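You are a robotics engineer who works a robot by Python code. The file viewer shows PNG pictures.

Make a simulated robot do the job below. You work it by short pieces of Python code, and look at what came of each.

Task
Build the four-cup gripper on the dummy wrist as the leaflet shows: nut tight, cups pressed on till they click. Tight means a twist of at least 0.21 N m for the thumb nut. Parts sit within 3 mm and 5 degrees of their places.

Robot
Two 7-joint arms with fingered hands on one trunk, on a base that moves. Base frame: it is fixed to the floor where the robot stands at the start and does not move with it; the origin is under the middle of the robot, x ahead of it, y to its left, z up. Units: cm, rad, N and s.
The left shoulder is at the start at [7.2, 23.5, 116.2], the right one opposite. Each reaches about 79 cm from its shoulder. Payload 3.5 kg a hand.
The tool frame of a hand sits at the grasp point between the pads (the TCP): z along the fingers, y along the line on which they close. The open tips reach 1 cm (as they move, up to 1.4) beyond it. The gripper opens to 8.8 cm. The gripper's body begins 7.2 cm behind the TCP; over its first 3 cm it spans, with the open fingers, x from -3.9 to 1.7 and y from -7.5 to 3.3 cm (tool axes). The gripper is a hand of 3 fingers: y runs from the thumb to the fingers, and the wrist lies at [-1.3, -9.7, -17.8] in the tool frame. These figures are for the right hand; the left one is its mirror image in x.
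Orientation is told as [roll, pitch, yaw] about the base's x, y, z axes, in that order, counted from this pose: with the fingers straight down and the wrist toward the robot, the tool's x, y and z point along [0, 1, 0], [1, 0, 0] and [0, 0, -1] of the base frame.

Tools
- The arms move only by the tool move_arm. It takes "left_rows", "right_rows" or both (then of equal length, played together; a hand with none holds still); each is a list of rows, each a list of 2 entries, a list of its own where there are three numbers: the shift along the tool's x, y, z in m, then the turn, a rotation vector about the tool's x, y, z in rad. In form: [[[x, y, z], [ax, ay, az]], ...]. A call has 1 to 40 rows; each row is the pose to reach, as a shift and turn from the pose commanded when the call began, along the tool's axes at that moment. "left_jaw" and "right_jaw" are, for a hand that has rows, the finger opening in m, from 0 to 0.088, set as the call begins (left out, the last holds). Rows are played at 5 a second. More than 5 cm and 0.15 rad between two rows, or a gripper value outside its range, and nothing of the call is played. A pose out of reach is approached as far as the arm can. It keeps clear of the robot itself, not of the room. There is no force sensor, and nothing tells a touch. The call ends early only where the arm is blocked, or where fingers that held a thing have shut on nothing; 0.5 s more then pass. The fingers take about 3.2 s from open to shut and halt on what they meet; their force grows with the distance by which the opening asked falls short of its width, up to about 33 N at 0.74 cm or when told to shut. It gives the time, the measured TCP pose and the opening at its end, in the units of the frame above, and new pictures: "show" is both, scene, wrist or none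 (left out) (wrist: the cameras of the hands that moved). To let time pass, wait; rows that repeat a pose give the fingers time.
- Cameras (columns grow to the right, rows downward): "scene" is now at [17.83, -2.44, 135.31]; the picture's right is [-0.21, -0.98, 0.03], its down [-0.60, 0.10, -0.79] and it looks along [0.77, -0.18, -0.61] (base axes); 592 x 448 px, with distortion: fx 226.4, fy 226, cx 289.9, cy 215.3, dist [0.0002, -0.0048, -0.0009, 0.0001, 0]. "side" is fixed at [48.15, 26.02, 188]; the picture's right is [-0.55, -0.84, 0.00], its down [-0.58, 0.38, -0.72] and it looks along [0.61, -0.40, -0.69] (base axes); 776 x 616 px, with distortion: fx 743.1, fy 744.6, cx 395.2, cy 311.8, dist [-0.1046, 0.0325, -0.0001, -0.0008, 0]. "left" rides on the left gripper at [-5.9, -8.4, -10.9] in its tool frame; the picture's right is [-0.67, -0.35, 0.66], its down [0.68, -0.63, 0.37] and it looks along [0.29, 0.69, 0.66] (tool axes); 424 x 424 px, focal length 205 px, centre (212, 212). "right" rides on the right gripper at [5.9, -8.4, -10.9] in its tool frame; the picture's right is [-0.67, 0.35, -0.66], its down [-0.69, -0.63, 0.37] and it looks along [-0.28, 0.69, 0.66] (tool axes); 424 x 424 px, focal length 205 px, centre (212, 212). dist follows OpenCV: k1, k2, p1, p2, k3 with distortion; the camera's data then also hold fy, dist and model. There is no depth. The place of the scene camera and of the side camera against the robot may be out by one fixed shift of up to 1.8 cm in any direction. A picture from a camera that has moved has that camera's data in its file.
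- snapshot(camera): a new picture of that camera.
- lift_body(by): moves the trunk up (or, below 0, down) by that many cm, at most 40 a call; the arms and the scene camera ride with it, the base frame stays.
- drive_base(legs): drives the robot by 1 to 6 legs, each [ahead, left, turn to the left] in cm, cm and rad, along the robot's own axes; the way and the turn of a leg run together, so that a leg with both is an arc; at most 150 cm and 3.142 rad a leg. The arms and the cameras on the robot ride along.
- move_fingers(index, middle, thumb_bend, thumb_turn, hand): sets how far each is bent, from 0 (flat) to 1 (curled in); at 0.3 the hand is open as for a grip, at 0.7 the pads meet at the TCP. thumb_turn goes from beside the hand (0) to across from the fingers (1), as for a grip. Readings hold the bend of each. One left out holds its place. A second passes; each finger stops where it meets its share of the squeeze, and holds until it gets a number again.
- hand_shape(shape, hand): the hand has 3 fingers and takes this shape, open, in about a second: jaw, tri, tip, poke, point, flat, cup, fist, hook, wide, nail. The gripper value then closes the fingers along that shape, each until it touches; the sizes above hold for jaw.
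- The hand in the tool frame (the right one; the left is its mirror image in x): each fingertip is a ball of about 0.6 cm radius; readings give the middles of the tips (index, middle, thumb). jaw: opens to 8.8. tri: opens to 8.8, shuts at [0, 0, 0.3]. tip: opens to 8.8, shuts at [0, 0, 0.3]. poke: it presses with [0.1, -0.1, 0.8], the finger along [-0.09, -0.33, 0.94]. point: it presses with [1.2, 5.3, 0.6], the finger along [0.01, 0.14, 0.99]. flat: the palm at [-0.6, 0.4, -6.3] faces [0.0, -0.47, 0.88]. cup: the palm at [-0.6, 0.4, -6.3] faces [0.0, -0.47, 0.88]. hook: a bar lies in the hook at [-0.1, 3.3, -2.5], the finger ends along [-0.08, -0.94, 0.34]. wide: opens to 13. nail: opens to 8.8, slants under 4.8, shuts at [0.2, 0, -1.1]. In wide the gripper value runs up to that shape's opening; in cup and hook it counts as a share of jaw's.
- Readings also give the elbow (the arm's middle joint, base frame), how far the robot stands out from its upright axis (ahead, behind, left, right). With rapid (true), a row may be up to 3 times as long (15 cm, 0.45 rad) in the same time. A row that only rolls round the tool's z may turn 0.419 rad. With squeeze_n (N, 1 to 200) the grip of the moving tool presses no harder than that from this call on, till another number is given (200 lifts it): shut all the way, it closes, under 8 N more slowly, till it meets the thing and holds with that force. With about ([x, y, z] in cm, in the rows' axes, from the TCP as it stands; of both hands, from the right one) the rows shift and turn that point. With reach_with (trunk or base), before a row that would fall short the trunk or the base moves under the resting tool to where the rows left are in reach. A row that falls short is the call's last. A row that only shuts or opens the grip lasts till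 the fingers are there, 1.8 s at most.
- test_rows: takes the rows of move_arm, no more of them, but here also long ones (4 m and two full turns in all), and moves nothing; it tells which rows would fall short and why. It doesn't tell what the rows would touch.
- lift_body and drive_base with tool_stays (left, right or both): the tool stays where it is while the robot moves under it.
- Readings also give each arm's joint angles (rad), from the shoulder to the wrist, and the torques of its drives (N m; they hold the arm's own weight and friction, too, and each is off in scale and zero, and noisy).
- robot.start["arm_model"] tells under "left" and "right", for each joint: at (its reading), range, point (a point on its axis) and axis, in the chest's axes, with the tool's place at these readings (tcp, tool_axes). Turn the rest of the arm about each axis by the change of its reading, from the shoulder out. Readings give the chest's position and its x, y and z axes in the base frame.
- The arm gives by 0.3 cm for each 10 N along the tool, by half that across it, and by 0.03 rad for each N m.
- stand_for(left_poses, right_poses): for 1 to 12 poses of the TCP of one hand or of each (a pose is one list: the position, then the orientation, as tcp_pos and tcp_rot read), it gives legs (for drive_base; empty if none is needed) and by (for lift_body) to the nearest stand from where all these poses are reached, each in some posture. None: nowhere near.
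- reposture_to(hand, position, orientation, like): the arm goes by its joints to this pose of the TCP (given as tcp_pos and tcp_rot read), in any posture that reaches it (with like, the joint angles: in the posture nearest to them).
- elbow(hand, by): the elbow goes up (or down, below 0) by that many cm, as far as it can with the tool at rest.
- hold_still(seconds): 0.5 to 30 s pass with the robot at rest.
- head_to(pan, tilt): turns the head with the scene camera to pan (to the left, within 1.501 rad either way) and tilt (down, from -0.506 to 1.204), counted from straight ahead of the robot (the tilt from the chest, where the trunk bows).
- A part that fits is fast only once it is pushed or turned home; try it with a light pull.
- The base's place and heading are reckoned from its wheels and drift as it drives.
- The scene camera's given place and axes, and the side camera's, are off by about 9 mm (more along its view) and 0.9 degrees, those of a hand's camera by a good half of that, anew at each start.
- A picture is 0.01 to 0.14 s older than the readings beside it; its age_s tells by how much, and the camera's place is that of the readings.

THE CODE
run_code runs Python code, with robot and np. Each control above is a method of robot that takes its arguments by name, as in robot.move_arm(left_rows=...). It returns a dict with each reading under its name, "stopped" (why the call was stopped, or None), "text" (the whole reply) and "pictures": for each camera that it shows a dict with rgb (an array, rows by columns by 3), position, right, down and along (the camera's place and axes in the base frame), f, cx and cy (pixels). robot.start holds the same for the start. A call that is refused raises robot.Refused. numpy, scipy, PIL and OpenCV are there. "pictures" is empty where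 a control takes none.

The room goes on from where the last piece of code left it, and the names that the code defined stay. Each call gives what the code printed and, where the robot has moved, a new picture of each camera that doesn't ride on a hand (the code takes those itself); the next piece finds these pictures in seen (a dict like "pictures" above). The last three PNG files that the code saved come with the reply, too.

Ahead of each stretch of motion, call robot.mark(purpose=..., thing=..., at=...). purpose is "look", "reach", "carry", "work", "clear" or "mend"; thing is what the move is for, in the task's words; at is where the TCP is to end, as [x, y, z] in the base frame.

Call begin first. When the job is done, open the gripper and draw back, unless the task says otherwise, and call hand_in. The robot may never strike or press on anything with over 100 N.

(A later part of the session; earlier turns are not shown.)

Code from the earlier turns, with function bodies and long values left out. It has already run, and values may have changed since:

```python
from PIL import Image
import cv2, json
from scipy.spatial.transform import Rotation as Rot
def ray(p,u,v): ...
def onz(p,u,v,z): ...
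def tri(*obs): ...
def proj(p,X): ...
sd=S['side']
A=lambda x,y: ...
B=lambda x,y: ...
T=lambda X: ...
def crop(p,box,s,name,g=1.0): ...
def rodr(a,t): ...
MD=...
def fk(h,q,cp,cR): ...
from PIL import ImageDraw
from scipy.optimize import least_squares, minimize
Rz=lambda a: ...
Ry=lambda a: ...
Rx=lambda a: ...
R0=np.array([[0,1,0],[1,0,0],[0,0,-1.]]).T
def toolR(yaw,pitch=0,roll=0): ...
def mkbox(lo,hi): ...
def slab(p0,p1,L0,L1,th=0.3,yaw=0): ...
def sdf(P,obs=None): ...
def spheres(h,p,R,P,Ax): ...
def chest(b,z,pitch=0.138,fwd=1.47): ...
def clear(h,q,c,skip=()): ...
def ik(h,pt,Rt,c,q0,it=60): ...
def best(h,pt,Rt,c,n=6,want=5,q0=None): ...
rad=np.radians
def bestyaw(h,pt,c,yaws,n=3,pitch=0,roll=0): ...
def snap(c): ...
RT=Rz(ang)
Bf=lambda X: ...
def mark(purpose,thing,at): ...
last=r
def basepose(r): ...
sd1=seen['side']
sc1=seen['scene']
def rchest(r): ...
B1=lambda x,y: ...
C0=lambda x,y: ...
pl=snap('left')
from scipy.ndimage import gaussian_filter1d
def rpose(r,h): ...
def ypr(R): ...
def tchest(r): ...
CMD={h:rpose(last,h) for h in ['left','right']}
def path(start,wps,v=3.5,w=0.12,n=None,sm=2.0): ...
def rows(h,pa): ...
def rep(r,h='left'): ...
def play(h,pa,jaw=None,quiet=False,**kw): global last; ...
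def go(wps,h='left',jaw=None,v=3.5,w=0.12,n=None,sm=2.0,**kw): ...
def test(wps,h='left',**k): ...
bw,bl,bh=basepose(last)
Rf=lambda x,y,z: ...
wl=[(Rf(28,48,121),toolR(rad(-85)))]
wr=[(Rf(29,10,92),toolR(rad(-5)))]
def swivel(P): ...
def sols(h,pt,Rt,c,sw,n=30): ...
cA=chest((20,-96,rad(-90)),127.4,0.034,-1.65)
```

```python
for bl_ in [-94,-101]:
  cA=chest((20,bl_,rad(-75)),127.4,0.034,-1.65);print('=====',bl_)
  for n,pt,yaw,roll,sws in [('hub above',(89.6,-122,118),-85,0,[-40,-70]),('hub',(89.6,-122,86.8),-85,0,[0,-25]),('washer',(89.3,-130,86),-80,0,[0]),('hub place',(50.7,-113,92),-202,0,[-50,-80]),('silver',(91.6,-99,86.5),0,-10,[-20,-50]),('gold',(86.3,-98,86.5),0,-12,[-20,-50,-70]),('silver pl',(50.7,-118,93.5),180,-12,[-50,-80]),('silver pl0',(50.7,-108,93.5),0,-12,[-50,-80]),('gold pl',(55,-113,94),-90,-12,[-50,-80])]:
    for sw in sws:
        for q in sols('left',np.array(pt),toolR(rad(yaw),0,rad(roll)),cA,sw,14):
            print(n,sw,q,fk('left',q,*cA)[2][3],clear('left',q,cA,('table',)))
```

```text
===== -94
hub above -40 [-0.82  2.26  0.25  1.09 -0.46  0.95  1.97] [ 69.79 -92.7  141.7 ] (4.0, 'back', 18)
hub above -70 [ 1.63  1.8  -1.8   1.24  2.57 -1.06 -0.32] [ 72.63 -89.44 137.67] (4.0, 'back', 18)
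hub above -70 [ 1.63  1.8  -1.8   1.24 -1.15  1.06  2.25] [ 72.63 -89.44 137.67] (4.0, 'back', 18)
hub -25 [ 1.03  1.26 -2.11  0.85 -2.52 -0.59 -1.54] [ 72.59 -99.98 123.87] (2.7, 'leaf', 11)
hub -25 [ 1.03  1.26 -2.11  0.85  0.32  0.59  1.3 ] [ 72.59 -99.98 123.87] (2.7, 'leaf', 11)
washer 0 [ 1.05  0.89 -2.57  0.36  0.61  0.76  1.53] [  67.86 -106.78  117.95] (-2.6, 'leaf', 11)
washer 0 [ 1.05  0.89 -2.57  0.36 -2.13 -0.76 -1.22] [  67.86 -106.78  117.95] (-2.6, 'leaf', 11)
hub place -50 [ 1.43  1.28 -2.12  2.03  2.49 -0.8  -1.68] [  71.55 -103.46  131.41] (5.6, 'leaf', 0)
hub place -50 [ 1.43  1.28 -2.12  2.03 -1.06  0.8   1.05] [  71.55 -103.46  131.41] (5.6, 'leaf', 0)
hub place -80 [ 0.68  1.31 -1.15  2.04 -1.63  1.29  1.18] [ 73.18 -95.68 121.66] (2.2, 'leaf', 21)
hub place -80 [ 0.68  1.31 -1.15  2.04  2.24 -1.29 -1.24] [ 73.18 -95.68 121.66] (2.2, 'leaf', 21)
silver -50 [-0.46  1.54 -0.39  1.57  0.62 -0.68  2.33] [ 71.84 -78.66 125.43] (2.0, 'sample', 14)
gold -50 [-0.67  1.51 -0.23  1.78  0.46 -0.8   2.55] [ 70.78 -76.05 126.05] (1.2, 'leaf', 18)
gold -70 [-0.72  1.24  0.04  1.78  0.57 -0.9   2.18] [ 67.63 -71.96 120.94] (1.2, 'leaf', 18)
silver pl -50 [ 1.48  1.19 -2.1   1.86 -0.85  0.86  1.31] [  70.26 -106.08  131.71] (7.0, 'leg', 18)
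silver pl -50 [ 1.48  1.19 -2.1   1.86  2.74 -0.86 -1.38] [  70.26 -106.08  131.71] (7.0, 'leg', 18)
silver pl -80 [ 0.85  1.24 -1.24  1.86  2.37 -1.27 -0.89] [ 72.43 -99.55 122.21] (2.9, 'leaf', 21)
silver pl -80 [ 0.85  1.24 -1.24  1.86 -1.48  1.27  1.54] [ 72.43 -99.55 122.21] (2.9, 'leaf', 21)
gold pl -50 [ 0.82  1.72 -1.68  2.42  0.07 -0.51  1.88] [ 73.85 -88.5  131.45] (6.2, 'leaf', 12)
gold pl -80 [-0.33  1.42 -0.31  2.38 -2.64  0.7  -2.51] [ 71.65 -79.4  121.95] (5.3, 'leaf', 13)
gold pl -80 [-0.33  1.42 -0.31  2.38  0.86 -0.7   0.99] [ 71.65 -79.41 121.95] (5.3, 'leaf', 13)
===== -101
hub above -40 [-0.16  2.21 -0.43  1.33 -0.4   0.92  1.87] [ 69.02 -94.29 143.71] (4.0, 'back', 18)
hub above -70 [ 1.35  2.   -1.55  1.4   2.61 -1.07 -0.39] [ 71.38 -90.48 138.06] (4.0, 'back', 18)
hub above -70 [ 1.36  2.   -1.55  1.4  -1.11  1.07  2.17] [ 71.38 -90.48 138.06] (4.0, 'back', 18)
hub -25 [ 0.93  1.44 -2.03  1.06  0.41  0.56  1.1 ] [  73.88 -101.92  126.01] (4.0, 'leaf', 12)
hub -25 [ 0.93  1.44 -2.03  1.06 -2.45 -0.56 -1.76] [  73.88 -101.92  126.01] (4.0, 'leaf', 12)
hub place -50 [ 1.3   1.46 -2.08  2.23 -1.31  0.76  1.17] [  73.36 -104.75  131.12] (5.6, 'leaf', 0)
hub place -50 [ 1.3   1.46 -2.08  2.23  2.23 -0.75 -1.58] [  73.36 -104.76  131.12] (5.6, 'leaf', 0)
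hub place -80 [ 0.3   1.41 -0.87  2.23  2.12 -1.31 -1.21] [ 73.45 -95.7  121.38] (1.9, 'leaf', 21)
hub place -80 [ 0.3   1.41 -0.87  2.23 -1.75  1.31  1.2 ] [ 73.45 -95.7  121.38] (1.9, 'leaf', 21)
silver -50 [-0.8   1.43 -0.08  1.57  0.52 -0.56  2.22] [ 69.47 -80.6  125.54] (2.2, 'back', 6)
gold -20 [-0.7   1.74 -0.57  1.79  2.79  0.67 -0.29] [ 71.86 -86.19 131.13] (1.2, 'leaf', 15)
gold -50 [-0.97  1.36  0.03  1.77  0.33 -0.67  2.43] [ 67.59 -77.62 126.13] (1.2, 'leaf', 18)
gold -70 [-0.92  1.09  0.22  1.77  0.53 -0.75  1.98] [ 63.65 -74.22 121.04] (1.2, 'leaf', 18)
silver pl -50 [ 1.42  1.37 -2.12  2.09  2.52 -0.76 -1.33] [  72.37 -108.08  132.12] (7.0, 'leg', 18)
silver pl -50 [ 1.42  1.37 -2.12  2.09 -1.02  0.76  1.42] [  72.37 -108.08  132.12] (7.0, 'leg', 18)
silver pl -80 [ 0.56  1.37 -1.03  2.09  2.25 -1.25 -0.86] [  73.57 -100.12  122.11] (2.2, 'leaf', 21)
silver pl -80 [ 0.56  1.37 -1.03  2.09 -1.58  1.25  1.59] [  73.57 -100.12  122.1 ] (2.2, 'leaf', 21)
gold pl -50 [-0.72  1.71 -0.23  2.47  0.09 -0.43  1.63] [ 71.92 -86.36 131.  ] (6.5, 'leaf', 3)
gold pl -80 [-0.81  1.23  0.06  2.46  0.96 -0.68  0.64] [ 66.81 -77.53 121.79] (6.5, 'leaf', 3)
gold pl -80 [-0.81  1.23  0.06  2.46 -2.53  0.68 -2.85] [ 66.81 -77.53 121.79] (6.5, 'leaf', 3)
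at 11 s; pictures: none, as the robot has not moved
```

```python
wl=[(Rf(33,39,121),toolR(bh+rad(-10)))];wr=[(Rf(28.5,6,92),toolR(bh+rad(88)))]
pl_=path(CMD['left'],wl,n=15);pr_=path(CMD['right'],wr,n=15)
mark('reach','hub behind the leaflet',wl[0][0])
last=robot.move_arm(left_rows=rows('left',pl_),right_rows=rows('right',pr_),left_jaw=0.075)
CMD['left']=pl_[-1];CMD['right']=pr_[-1]
rep(last);rep(last,'right');print(last['stands out'])
for h in ['left','right']: print(h,swivel(fk(h,last[h+'_joint angles'],*tchest(last))[2]),Rz(-bh)@(T(np.array(last[h+'_elbow']))-[bw,bl,0]))
V={}
def views(tag,cams=('left','right','side','scene')):
    V[tag]={c:snap(c) for c in cams};V[tag]['r']=last;V[tag]['cmd']=dict(CMD);return V[tag]
v=views('p1');crop(v['left'],(0,0,424,424),2.5,'a.png');crop(v['right'],(0,0,424,424),2.5,'b.png')
```

```text
left t 15.3 stop None pos [  49.86 -113.19  121.04] ypr [-99.75   0.29  -0.11] err [ 0.11 -0.31  0.04] open 7.44 bend [0.36, 0.36, 0.37, 0.98]
   q [ 1.3   2.25 -1.17  2.32  2.1  -0.99  0.55] elbow [ 60.88 -76.09 140.93] chestz 127.3 clear (25.0, 'wall', 6) tq [2.7, 3.41, 4.65, -1.55, 0.0, 0.23, 0.13]
right t 15.3 stop None pos [  16.63 -108.63   92.08] ypr [-1.95  0.29 -0.11] err [-0.1  -0.15  0.08] open 8.78 bend [0.3, 0.3, 0.3, 0.97]
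   q [ 1.42  0.52 -1.82  1.98 -2.48  0.59 -2.68] elbow [ -17.7  -113.79  124.53] chestz 127.3 clear (23.9, 'wall', 19) tq [15.81, 3.25, 3.0, 2.29, 0.02, -0.28, 0.02]
[40.0, 25.7, 57.9, 35.0]
left -74.90438839880527 [ -3.77  50.24 140.93]
right 74.19044530076708 [ 33.72 -28.45 124.53]
at 15 s; pictures: scene, side, a.png, b.png
```

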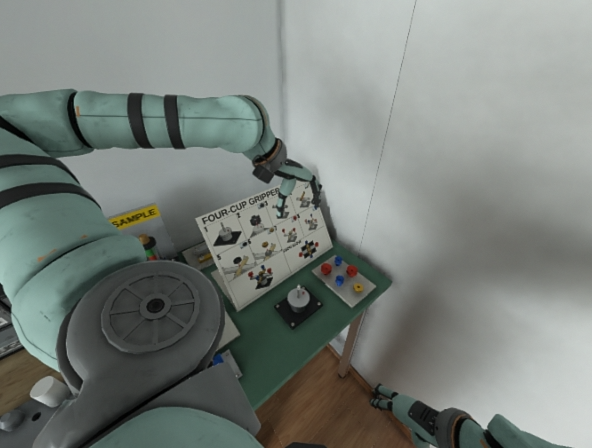

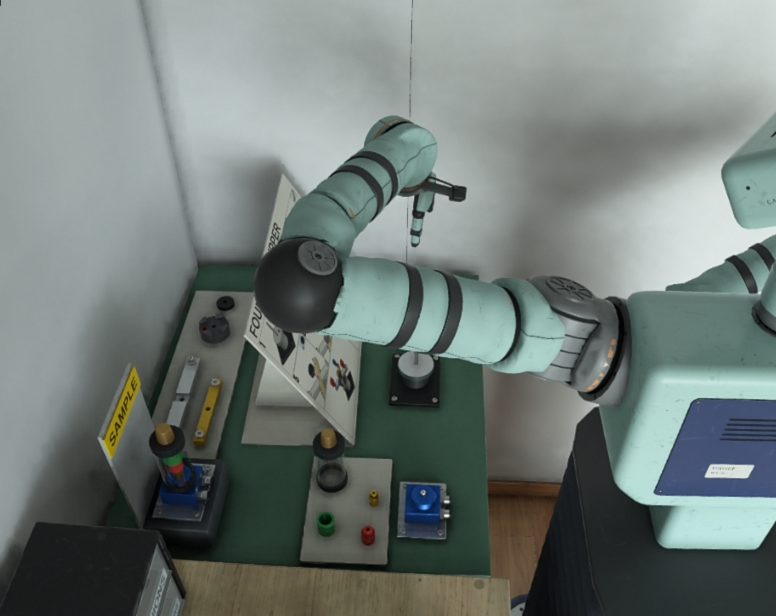

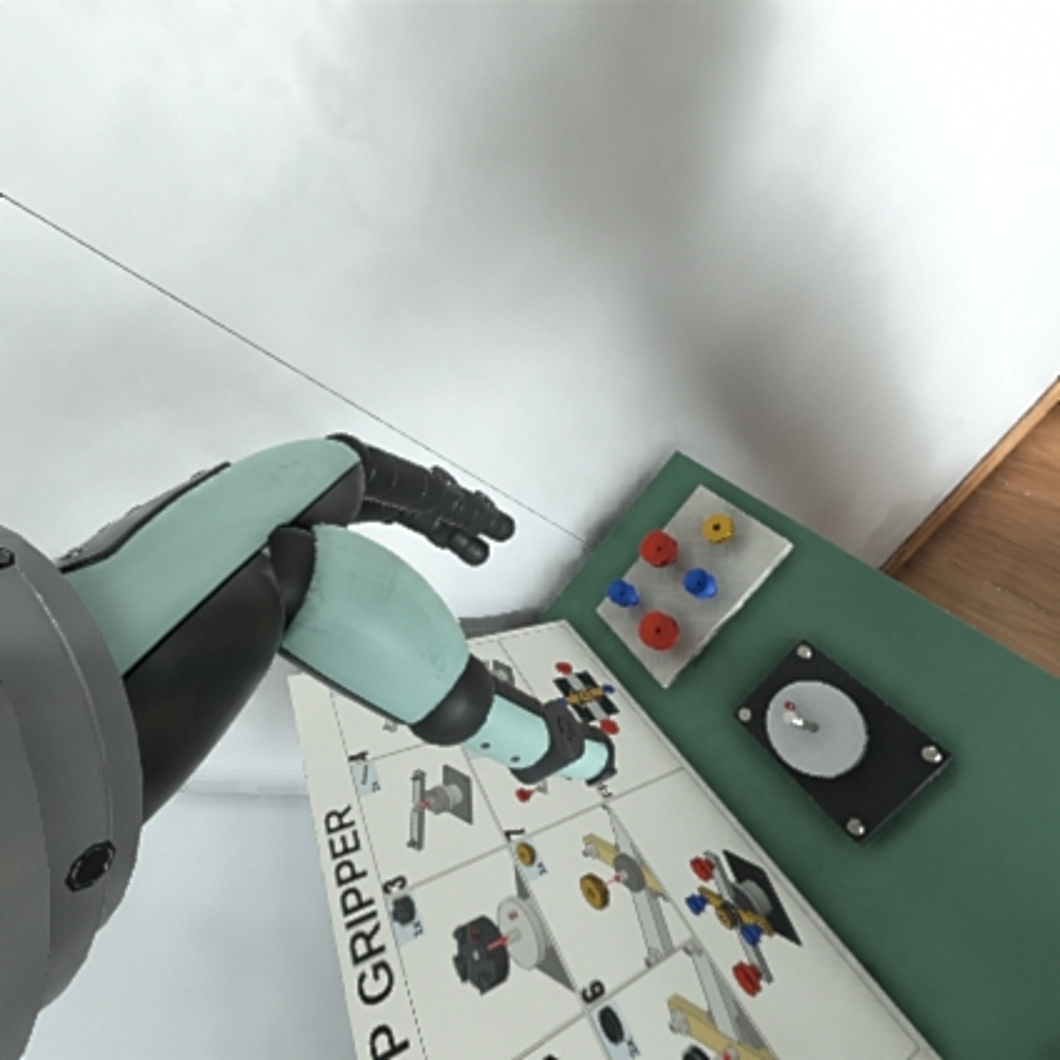

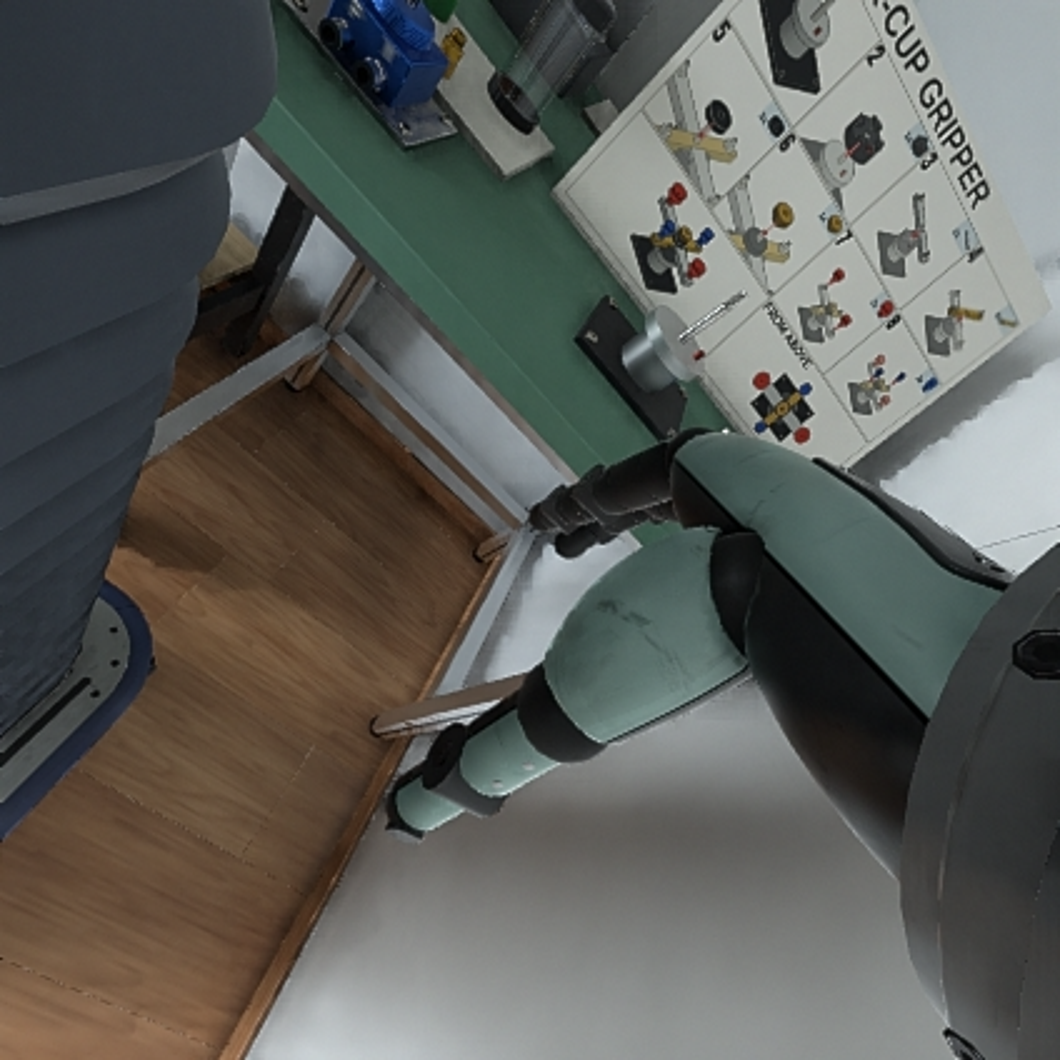

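```python
toRob=lambda X:Rz(-bh)@(T(X)-[bw,bl,0])
pr=v['right'];print(toRob(pr['position']))
for px in [(0,840),(100,735),(150,670),(150,625),(110,582)]:
    print(px,[toRob(onz(pr,px[0]/2.5,px[1]/2.5,z)) for z in [15,25,35]])
print([toRob(onz(sd1,525,594,z)) for z in [15,25,35]])
for px in [(270,20),(276,90),(228,200),(160,420),(110,560)]:
    o,r_=ray(pr,px[0]/2.5,px[1]/2.5);dd=Rz(-bh)@T(r_);print(px,dd/dd[1])
print('leg',T(onz(pr,380/2.5,728/2.5,0)))
def rcrop(p,c,half,angdeg,s,g=1.0):
    M=cv2.getRotationMatrix2D((float(c[0]),float(c[1])),angdeg,s);M[:,2]+=np.array([half[0]*s,half[1]*s])-c
    a=(255*(p['rgb']/255.)**(1/g)).astype(np.uint8)
    return Image.fromarray(cv2.warpAffine(a,M,(int(2*half[0]*s),int(2*half[1]*s)),flags=cv2.INTER_CUBIC))
rcrop(v['left'],(235,350),(100,115),-100,6).save('a.png')
rcrop(v['right'],(325,85),(110,100),52,6).save('b.png')
```

```text
[ 22.33  -2.26 103.08]
(0, 840) [array([22.77, -5.17, 15.  ]), array([22.72, -4.84, 25.  ]), array([22.67, -4.51, 35.  ])]
(100, 735) [array([22.67,  7.23, 15.  ]), array([22.63,  6.15, 25.  ]), array([22.59,  5.07, 35.  ])]
(150, 670) [array([21.47, 16.17, 15.  ]), array([21.57, 14.08, 25.  ]), array([21.66, 11.98, 35.  ])]
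(150, 625) [array([17.24, 20.82, 15.  ]), array([17.82, 18.2 , 25.  ]), array([18.4 , 15.58, 35.  ])]
(110, 582) [array([ 9.59, 22.55, 15.  ]), array([11.04, 19.73, 25.  ]), array([12.48, 16.91, 35.  ])]
[array([26.52, 11.51, 15.  ]), array([21.72, 13.1 , 25.  ]), array([16.91, 14.69, 35.  ])]
(270, 20) [-0.59  1.   -0.54]
(276, 90) [-0.55  1.   -0.63]
(228, 200) [-0.56  1.   -0.89]
(160, 420) [-0.55  1.   -1.8 ]
(110, 560) [-0.55  1.   -3.24]
leg [  43.05 -140.38    0.  ]
at 15 s; pictures: a.png, b.png
```

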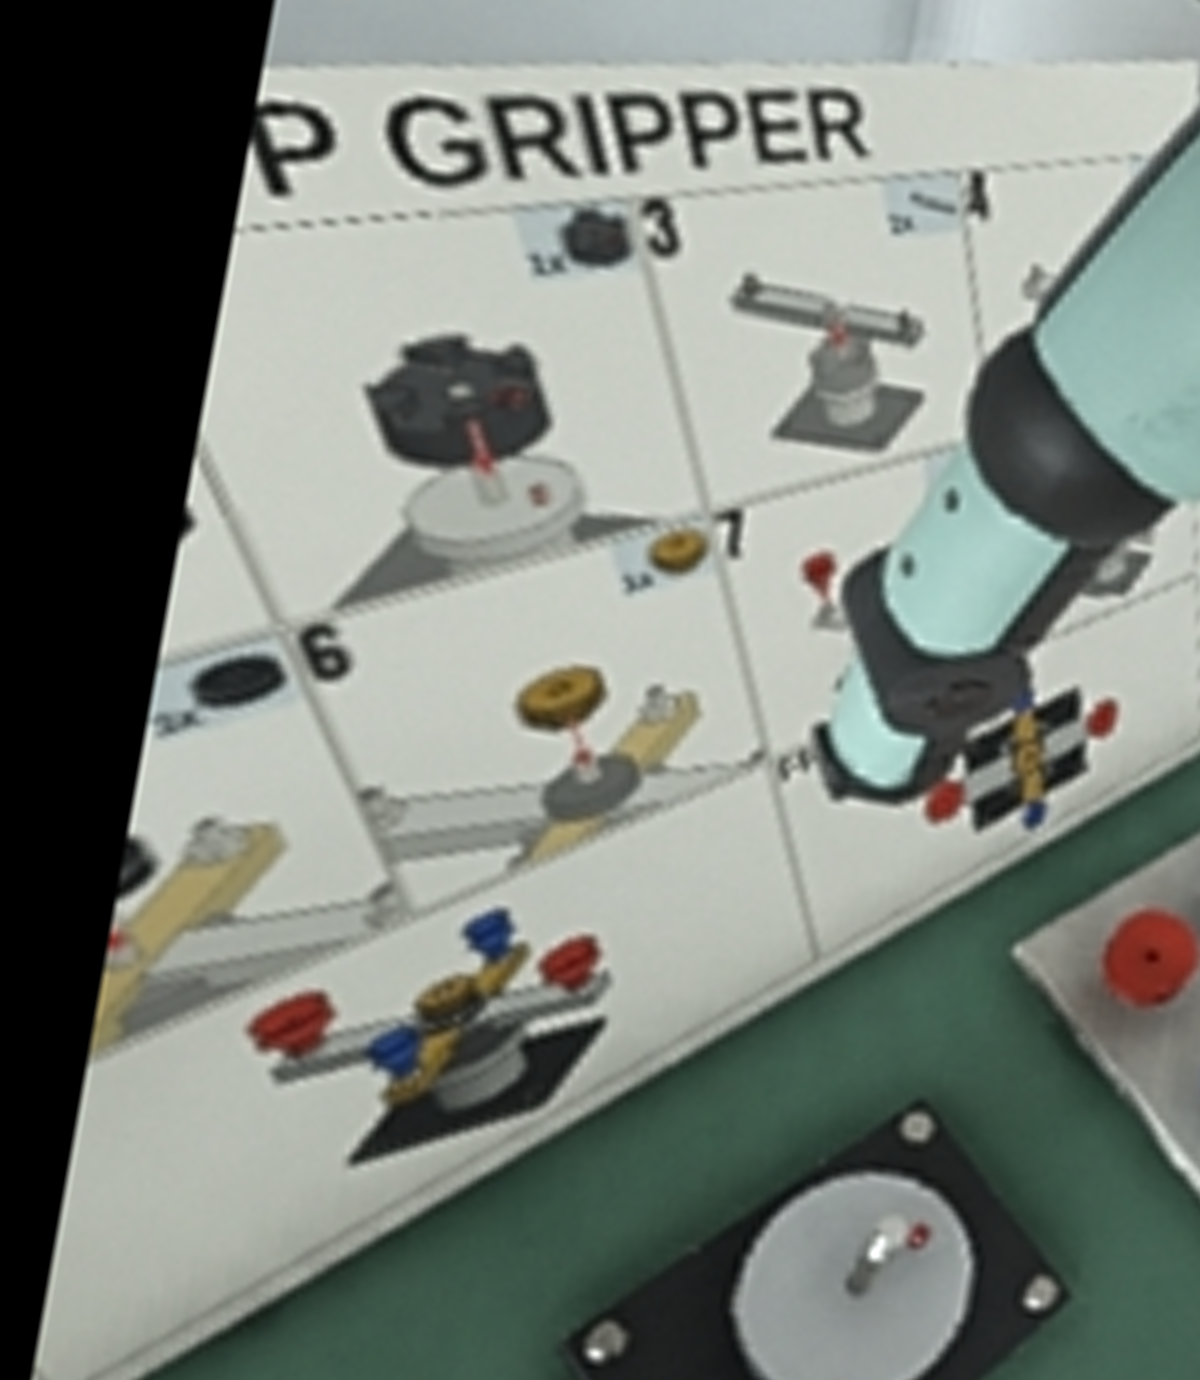

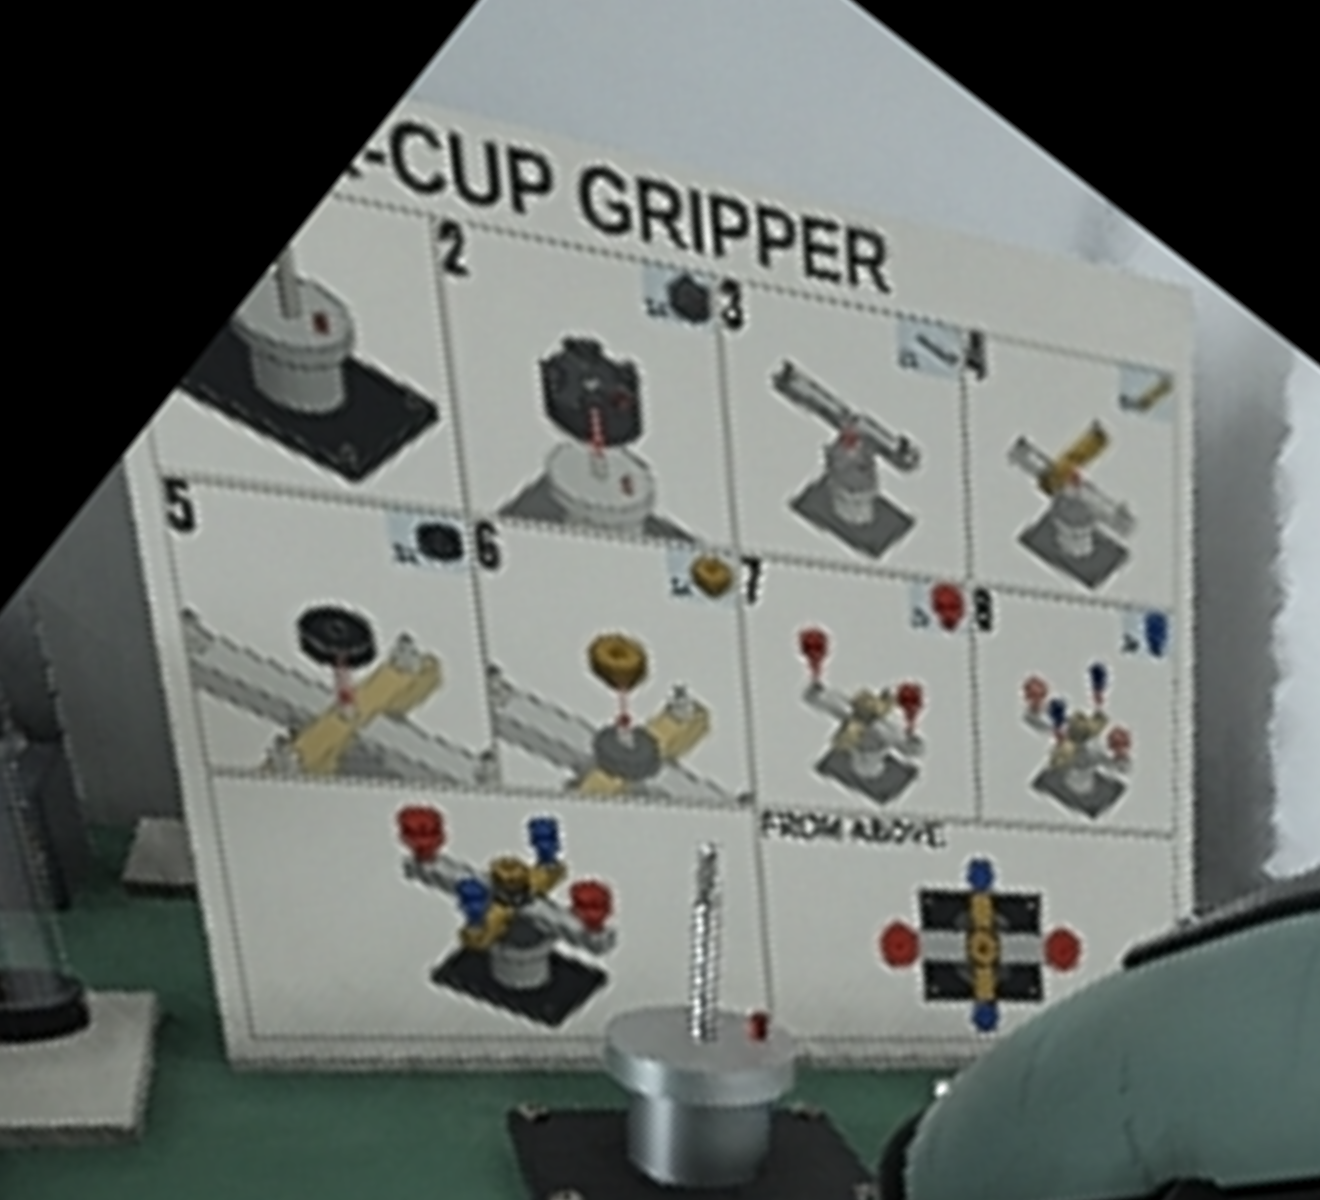

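```python
def zoom(p,box,s,name=None,g=1.0,pts=None,step=10):
    im=crop(p,box,s,None,g);d=ImageDraw.Draw(im)
    for u in range((box[0]//step+1)*step,box[2],step):
        x=(u+.5-box[0])*s;d.line([x,0,x,8],fill='yellow');d.text((x-8,10),str(u),fill='yellow')
    for v_ in range((box[1]//step+1)*step,box[3],step):
        y=(v_+.5-box[1])*s;d.line([0,y,8,y],fill='yellow');d.text((10,y-5),str(v_),fill='yellow')
    if pts is not None:
        for u,v_ in pts:
            x=(u+.5-box[0])*s;y=(v_+.5-box[1])*s;d.ellipse([x-1.3,y-1.3,x+1.3,y+1.3],fill=(255,0,255))
    if name: im.save(name)
    return im
V['p0']={'left':pl,'side':sd1,'scene':sc1}
zoom(v['left'],(215,170,395,345),7,'a.png')
zoom(v['right'],(210,60,340,200),9,'b.png',1.2)
zoom(pl,(165,240,305,424),7,'c.png')
```

```text
at 15 s; pictures: a.png, b.png, c.png
```

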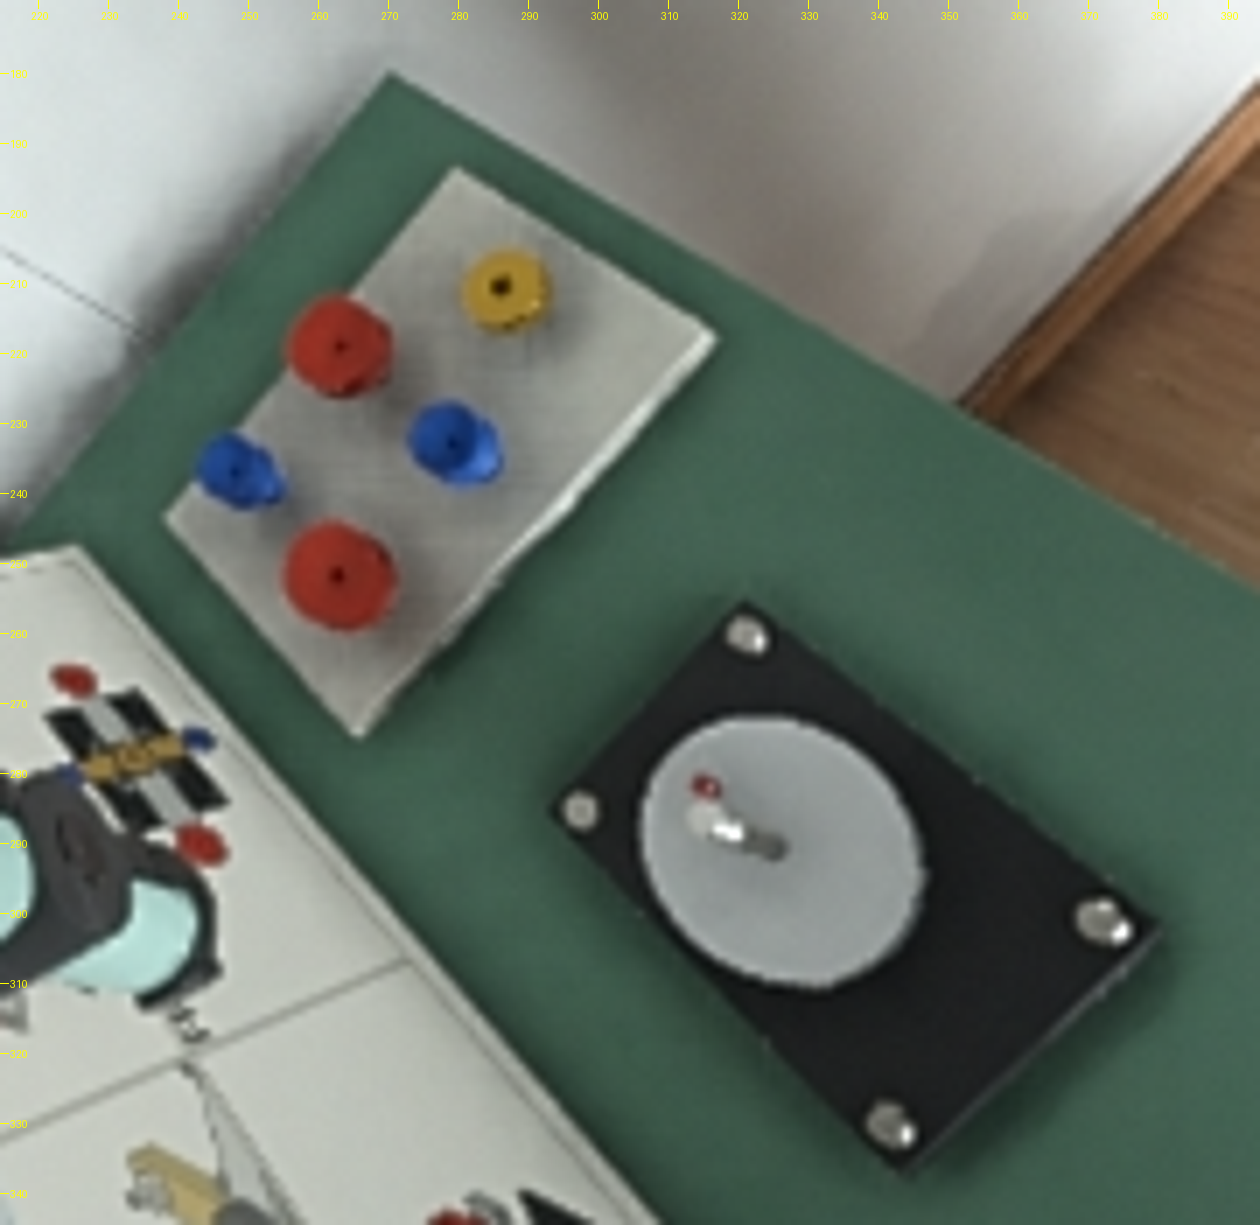

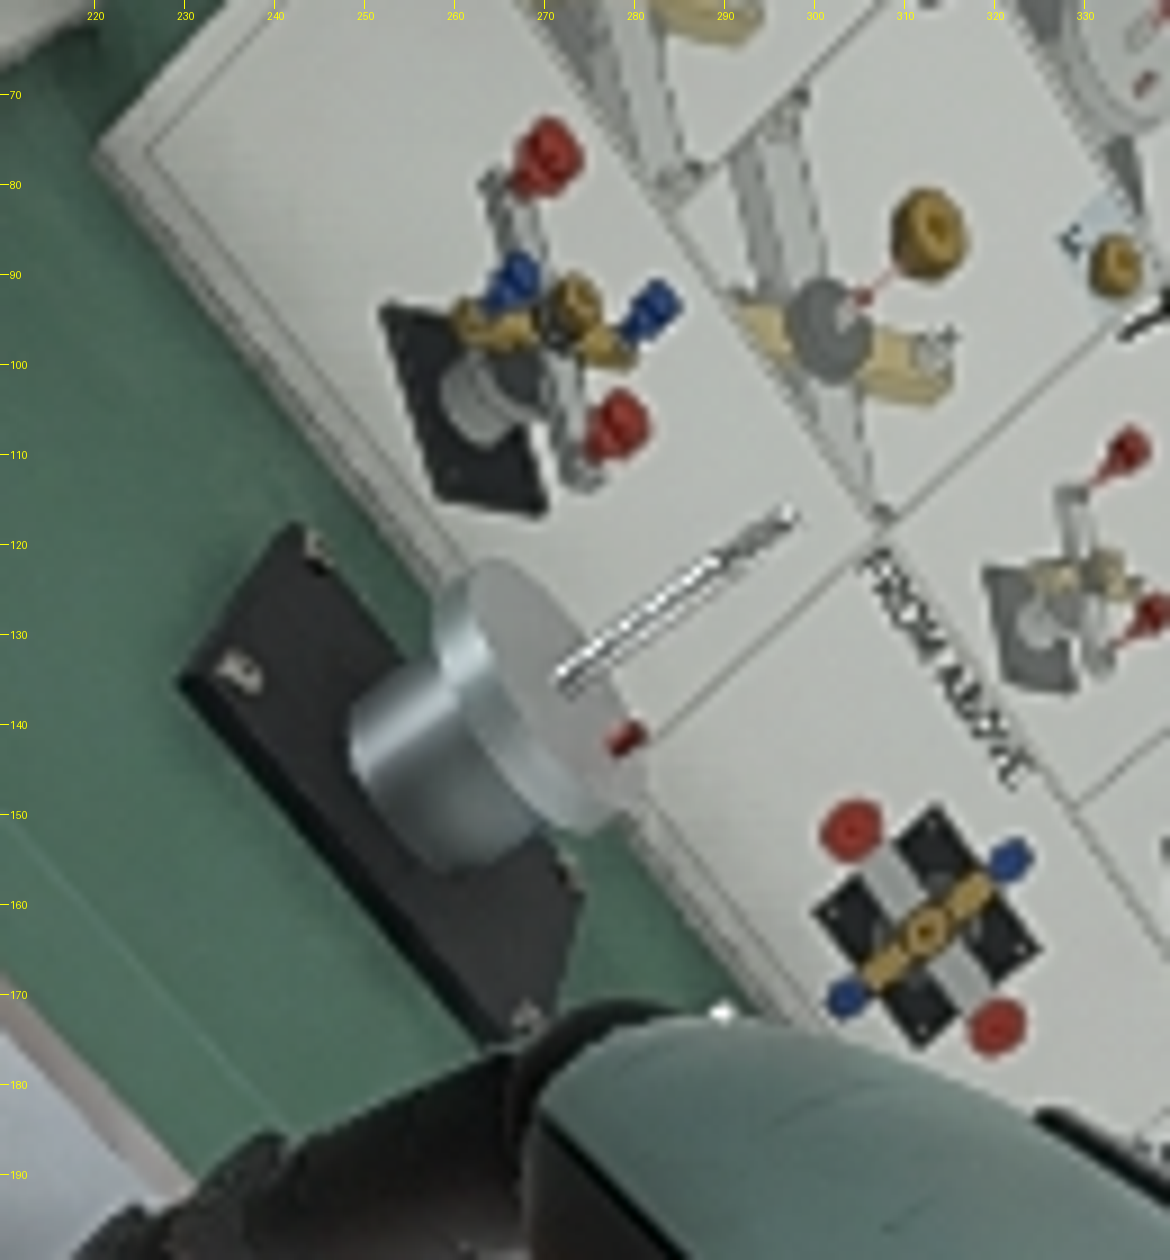

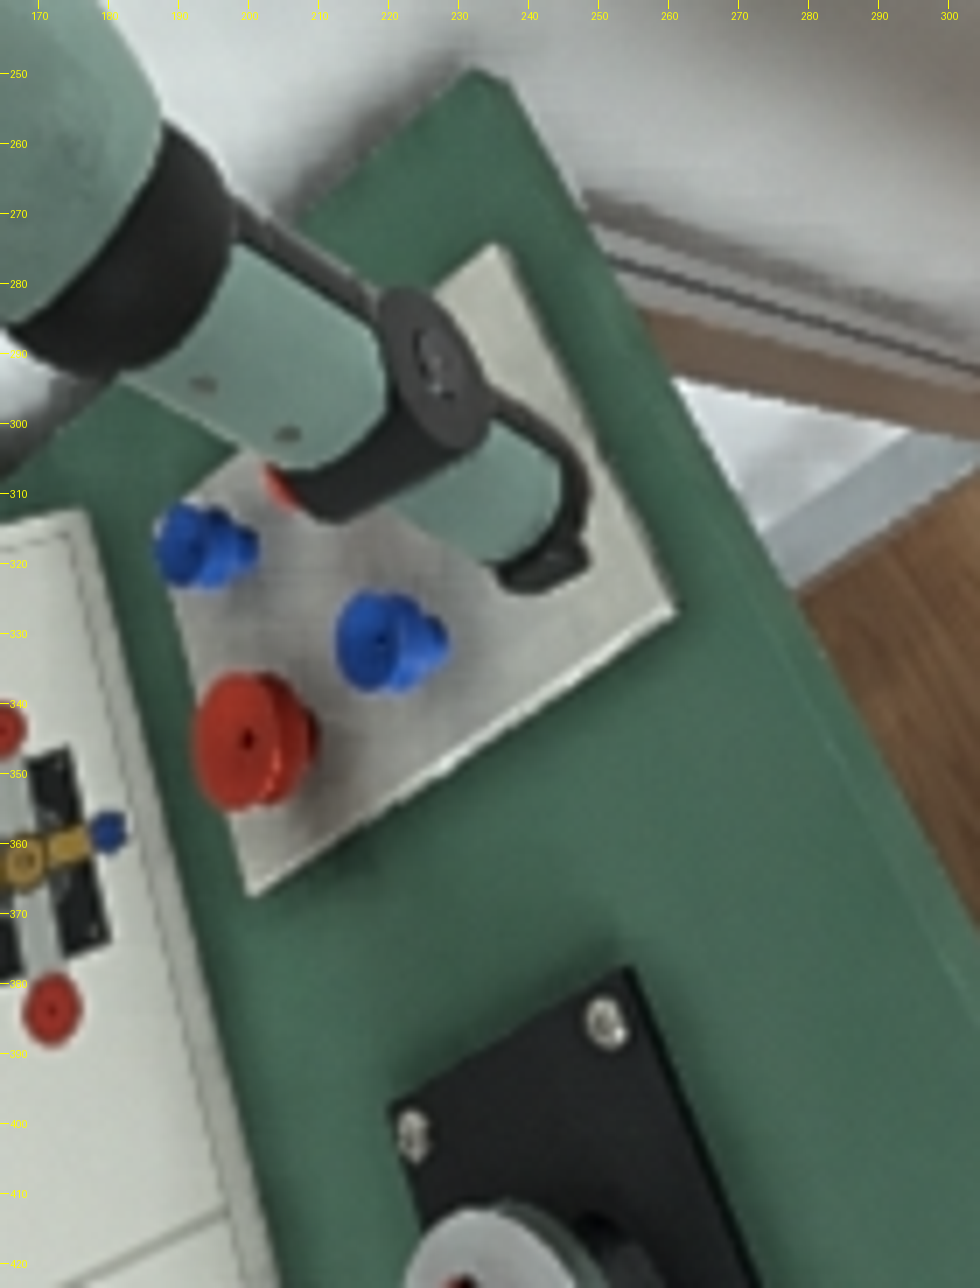

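```python
OBS=[]   # (tag,cam,name,u,v,sigma)
TOBS=[]  # tool-fixed points: (tag,cam,hand,toolxyz,u,v,sigma)
STAND={'p0':1,'p1':1}
CUR=[1]
def add(tag,cam,box,s,d,sig=0.4):
    for n,(x,y) in d.items():
        global OBS
        OBS=[o for o in OBS if o[:3]!=(tag,cam,n)]
        OBS.append((tag,cam,n,box[0]+x/s-.5,box[1]+y/s-.5,sig))
add('p0','side',(370,270),8,dict(corner=(868,45),nut=(699,286),sFL=(196,1026),sNL=(519,1040),sNR=(527,701),sFR=(217,688),tNR=(803,177),tNL=(814,502),tFL=(72,478),tFR=(103,151),redA=(493,170),redB=(241,326),blueA=(488,338),blueB=(255,162),flange=(368,749)))
add('p0','side',(370,270),8,dict(tip=(375,574)),0.8)
add('p0','side',(150,160),3.5,dict(lTL=(331,615),lTR=(464,48),lBR=(757,418),lBL=(717,990),pic=(706,494),picR=(709,447),picL=(701,545)),0.7)
add('p0','scene',(210,170),6,dict(corner=(1088,668),nut=(888,701),sFL=(404,815),sNL=(494,924),sNR=(653,802),tNR=(993,696),tNL=(850,818),tFL=(610,603),tip=(529,692),flange=(530,765),redA=(850,604),redB=(695,593),lBL=(165,848),lBR=(735,461),picR=(638,446),picL=(541,508),pin=(557,737)),0.5)
add('p1','scene',(0,0),1,dict(lTL=(195,218)),1)
add('p1','left',(215,170),7,dict(corner=(389,71),nut=(501,286),sFL=(890,1124),sNL=(1103,921),sNR=(746,635),sFR=(580,810),tNR=(456,167),tNL=(706,328),tFL=(354,735),tFR=(163,517),redA=(341,346),redB=(338,576),blueA=(452,443),blueB=(237,471),flange=(773,847),pin=(703,784),lBR=(78,545),picR=(74,681),picL=(202,845),pic=(135,758)))
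add('p1','left',(215,170),7,dict(tip=(701,815)),0.8)
add('p1','left',(0,0),2.5,dict(lTR=(288,677)),1)
add('p1','right',(210,60),9,dict(sFL=(318,550),sNL=(239,671),sNR=(526,1018),flange=(562,683),pin=(639,731),lBL=(100,147),picL=(852,830),picR=(997,1026),pic=(926,930)))
add('p1','right',(210,60),9,dict(tip=(795,513)),0.8)
add('p1','right',(0,0),2.5,dict(lTR=(1052,308)),1)
add('p0','left',(165,240),7,dict(corner=(474,66),tNR=(496,244),tNL=(664,605),tFL=(249,893),redB=(248,740),blueA=(382,641),sNR=(606,1022),sFR=(413,1134),lBR=(84,510),picL=(52,1009),pic=(23,861)))
def camT(p):
    R=np.stack([p['right'],p['down'],p['along']],1);U,_,Vt=np.linalg.svd(R)
    return T(np.array(p['position'],float)),RT.T@U@Vt
PAR={};PTS={}
PRI={'side':(1.5,0.02),'scene':(1.0,0.014),'left':(0.35,0.007),'right':(0.35,0.007)}
rv=lambda a:cv2.Rodrigues(np.array(a,float))[0]
PIV=np.array([50.,-112,0])
def standfix(tag,o,R,par):
    k=('st',STAND[tag])
    if k in par:
        a=par[k];Q=Rz(a[2]);return Q@(o-PIV)+PIV+[a[0],a[1],0],Q@R
    return o,R
def camP(tag,cam,par=None):
    par=PAR if par is None else par
    o,R=camT(V[tag][cam])
    for k in [('m',cam),('v',tag,cam)]:
        if k in par: a=par[k];o=o+R@a[:3];R=R@rv(a[3:])
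    if cam!='side': o,R=standfix(tag,o,R,par)
    return o,R
def pix(p,c):
    c=np.atleast_2d(c);x=c[:,0]/c[:,2];y=c[:,1]/c[:,2]
    if 'dist' in p:
        k1,k2,p1,p2,k3=p['dist'];r2=x*x+y*y;f=1+k1*r2+k2*r2*r2
        x,y=x*f+2*p1*x*y+p2*(r2+2*x*x),y*f+p1*(r2+2*y*y)+2*p2*x*y
    return np.stack([p['f']*x+p['cx'],p.get('fy',p['f'])*y+p['cy']],1)
def PJ(tag,cam,X):
    o,R=camP(tag,cam);return pix(V[tag][cam],(np.atleast_2d(X)-o)@R)
def CP(tag,cam):
    o,R=camP(tag,cam);p=dict(V[tag][cam]);p.update(position=o,right=R[:,0],down=R[:,1],along=R[:,2]);return p
EXTRA=[lambda P:[(P[a][2]-P[b][2])/0.03 for a,b in [('sFL','sNL'),('sNL','sNR'),('sNR','sFR'),('tNR','tNL'),('tNL','tFL'),('tFL','tFR'),('lTL','lTR'),('lBL','lBR')]]+list((P['tip']-P['flange'])[:2]/0.01)]
def BA(verbose=True):
    global PAR,PTS
    names=sorted({o[2] for o in OBS});vs=sorted({o[:2] for o in OBS}|{o[:2] for o in TOBS})
    names=[n for n in names if sum(o[2]==n for o in OBS)>1]
    keys=[(('m',c),np.repeat(PRI[c],3)) for c in PRI]+[(('v',t,c),np.repeat((0.08,0.002),3)) for t,c in vs if c!='side']
    keys+=[(('st',k),np.array([1.5,1.5,0.015])) for k in sorted({STAND[t] for t,c in vs}) if k!=CUR[0]]
    for n in names:
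        if n not in PTS: PTS[n]=tri(*[(CP(*o[:2]),o[3],o[4]) for o in OBS if o[2]==n])[0]
    x0=np.concatenate([PAR.get(k,0*s)/s for k,s in keys]+[PTS[n] for n in names]);npar=sum(len(s) for k,s in keys)
    grp={k:[o for o in OBS if o[:2]==k and o[2] in names] for k in vs}
    def un(x):
        par={};i=0
        for k,s in keys: par[k]=x[i:i+len(s)]*s;i+=len(s)
        return par,dict(zip(names,x[npar:].reshape(-1,3)))
    def f(x,det=False):
        par,P=un(x);res=[x[:npar]];D=[]
        for k,g in grp.items():
            if not g: continue
            o,R=camP(*k,par);e=pix(V[k[0]][k[1]],(np.array([P[a[2]] for a in g])-o)@R)-np.array([a[3:5] for a in g])
            res.append((e/np.array([a[5] for a in g])[:,None]).ravel())
            if det: D+=[(a[:3],b) for a,b in zip(g,e)]
        for t,c,h,xt,u,v_,sg in TOBS:
            pp,RR=standfix(t,*rpose(V[t]['r'],h),par);o,R=camP(t,c,{k:a for k,a in par.items() if not(k[0]=='v' and c==h)})
            e=pix(V[t][c],(pp+RR@xt-o)@R)[0]-[u,v_];res.append(e/sg)
            if det:D.append(((t,c,'tool'),e))
        for g in EXTRA: res.append(np.array(g(P)))
        return D if det else np.concatenate(res)
    o=least_squares(f,x0,loss='soft_l1',f_scale=2,max_nfev=15)
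    PAR,P=un(o.x);PTS.update(P);sdv=np.sqrt(np.diag(np.linalg.inv(o.jac.T@o.jac)))[npar:].reshape(-1,3)
    D=f(o.x,True);print('rms',np.sqrt(np.mean([e@e/2 for k,e in D])),'big',[(k,e) for k,e in D if np.linalg.norm(e)>1.2])
    for k in PAR:
        if k[0]!='v':print(k,PAR[k][:3],np.degrees(PAR[k][3:]))
    for n,s_ in zip(names,sdv):
        if verbose is True or n in verbose: print(n,PTS[n],s_)
BA()
im=zoom(V['p1']['side'],(390,170,480,260),10,'a.png',1.3,PJ('p1','side',np.array(last['left_fingertips'])@rpose(last,'left')[1].T+rpose(last,'left')[0]))
im=zoom(V['p1']['left'],(150,170,270,330),7,'b.png',1.6,PJ('p1','left',np.array(last['left_fingertips'])@rpose(last,'left')[1].T+rpose(last,'left')[0]))
```

```text
rms 0.6268403338079244 big [(('p0', 'left', 'tNL'), array([ 1.33, -1.37])), (('p0', 'side', 'tFR'), array([-0.14, -1.77])), (('p0', 'side', 'lBL'), array([0.34, 2.24])), (('p1', 'left', 'tFR'), array([-2.14, -2.24])), (('p1', 'left', 'blueB'), array([-1.01, -1.9 ])), (('p1', 'left', 'lTR'), array([-3.36,  0.56])), (('p1', 'right', 'lTR'), array([-1.1 , -1.24])), (('p1', 'scene', 'lTL'), array([-0.86,  1.6 ]))]
('m', 'side') [-0.1  -0.13 -0.03] [-0.01  0.14  0.31]
('m', 'scene') [0.21 0.21 0.26] [-0.18  0.13 -0.05]
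('m', 'left') [ 0.07  0.3  -0.09] [-0.21  0.02  0.1 ]
('m', 'right') [0.27 0.2  0.03] [-0.19  0.2   0.16]
blueA [  48.13 -128.96   87.53] [0.33 0.33 0.38]
blueB [  54.21 -137.11   85.42] [0.36 1.34 1.34]
corner [  38.09 -144.24   84.21] [0.33 0.41 0.45]
flange [  50.62 -113.75   89.26] [0.32 0.3  0.35]
lBL [ 60.43 -98.37  84.99] [0.38 0.34 0.39]
lBR [  61.83 -140.86   84.86] [0.39 0.43 0.4 ]
lTL [ 75.39 -97.45 111.61] [0.43 0.4  0.4 ]
lTR [  76.62 -140.11  111.6 ] [0.44 0.49 0.4 ]
nut [  42.86 -131.76   86.94] [0.32 0.41 0.47]
pic [  63.61 -129.68   89.06] [0.38 0.36 0.39]
picL [  63.52 -125.65   89.02] [0.37 0.35 0.38]
picR [  63.81 -133.77   89.03] [0.39 0.39 0.41]
pin [  50.56 -115.67   90.03] [0.33 0.3  0.35]
redA [  48.02 -134.72   87.86] [0.34 0.46 0.49]
redB [  54.15 -128.96   87.63] [0.34 0.34 0.38]
sFL [  54.28 -108.65   85.43] [0.34 0.31 0.36]
sFR [  54.3  -118.99   85.41] [0.34 0.32 0.36]
sNL [  47.03 -108.59   85.42] [0.33 0.3  0.36]
sNR [  47.02 -118.88   85.42] [0.32 0.31 0.36]
tFL [  58.23 -126.2    84.83] [0.36 0.34 0.38]
tFR [  58.35 -140.19   83.66] [0.4  1.63 1.57]
tNL [  40.19 -126.18   84.88] [0.32 0.32 0.38]
tNR [  40.07 -137.99   84.89] [0.33 0.36 0.38]
tip [  50.62 -113.75   94.93] [0.32 0.3  0.34]
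at 15 s; pictures: a.png, b.png
```

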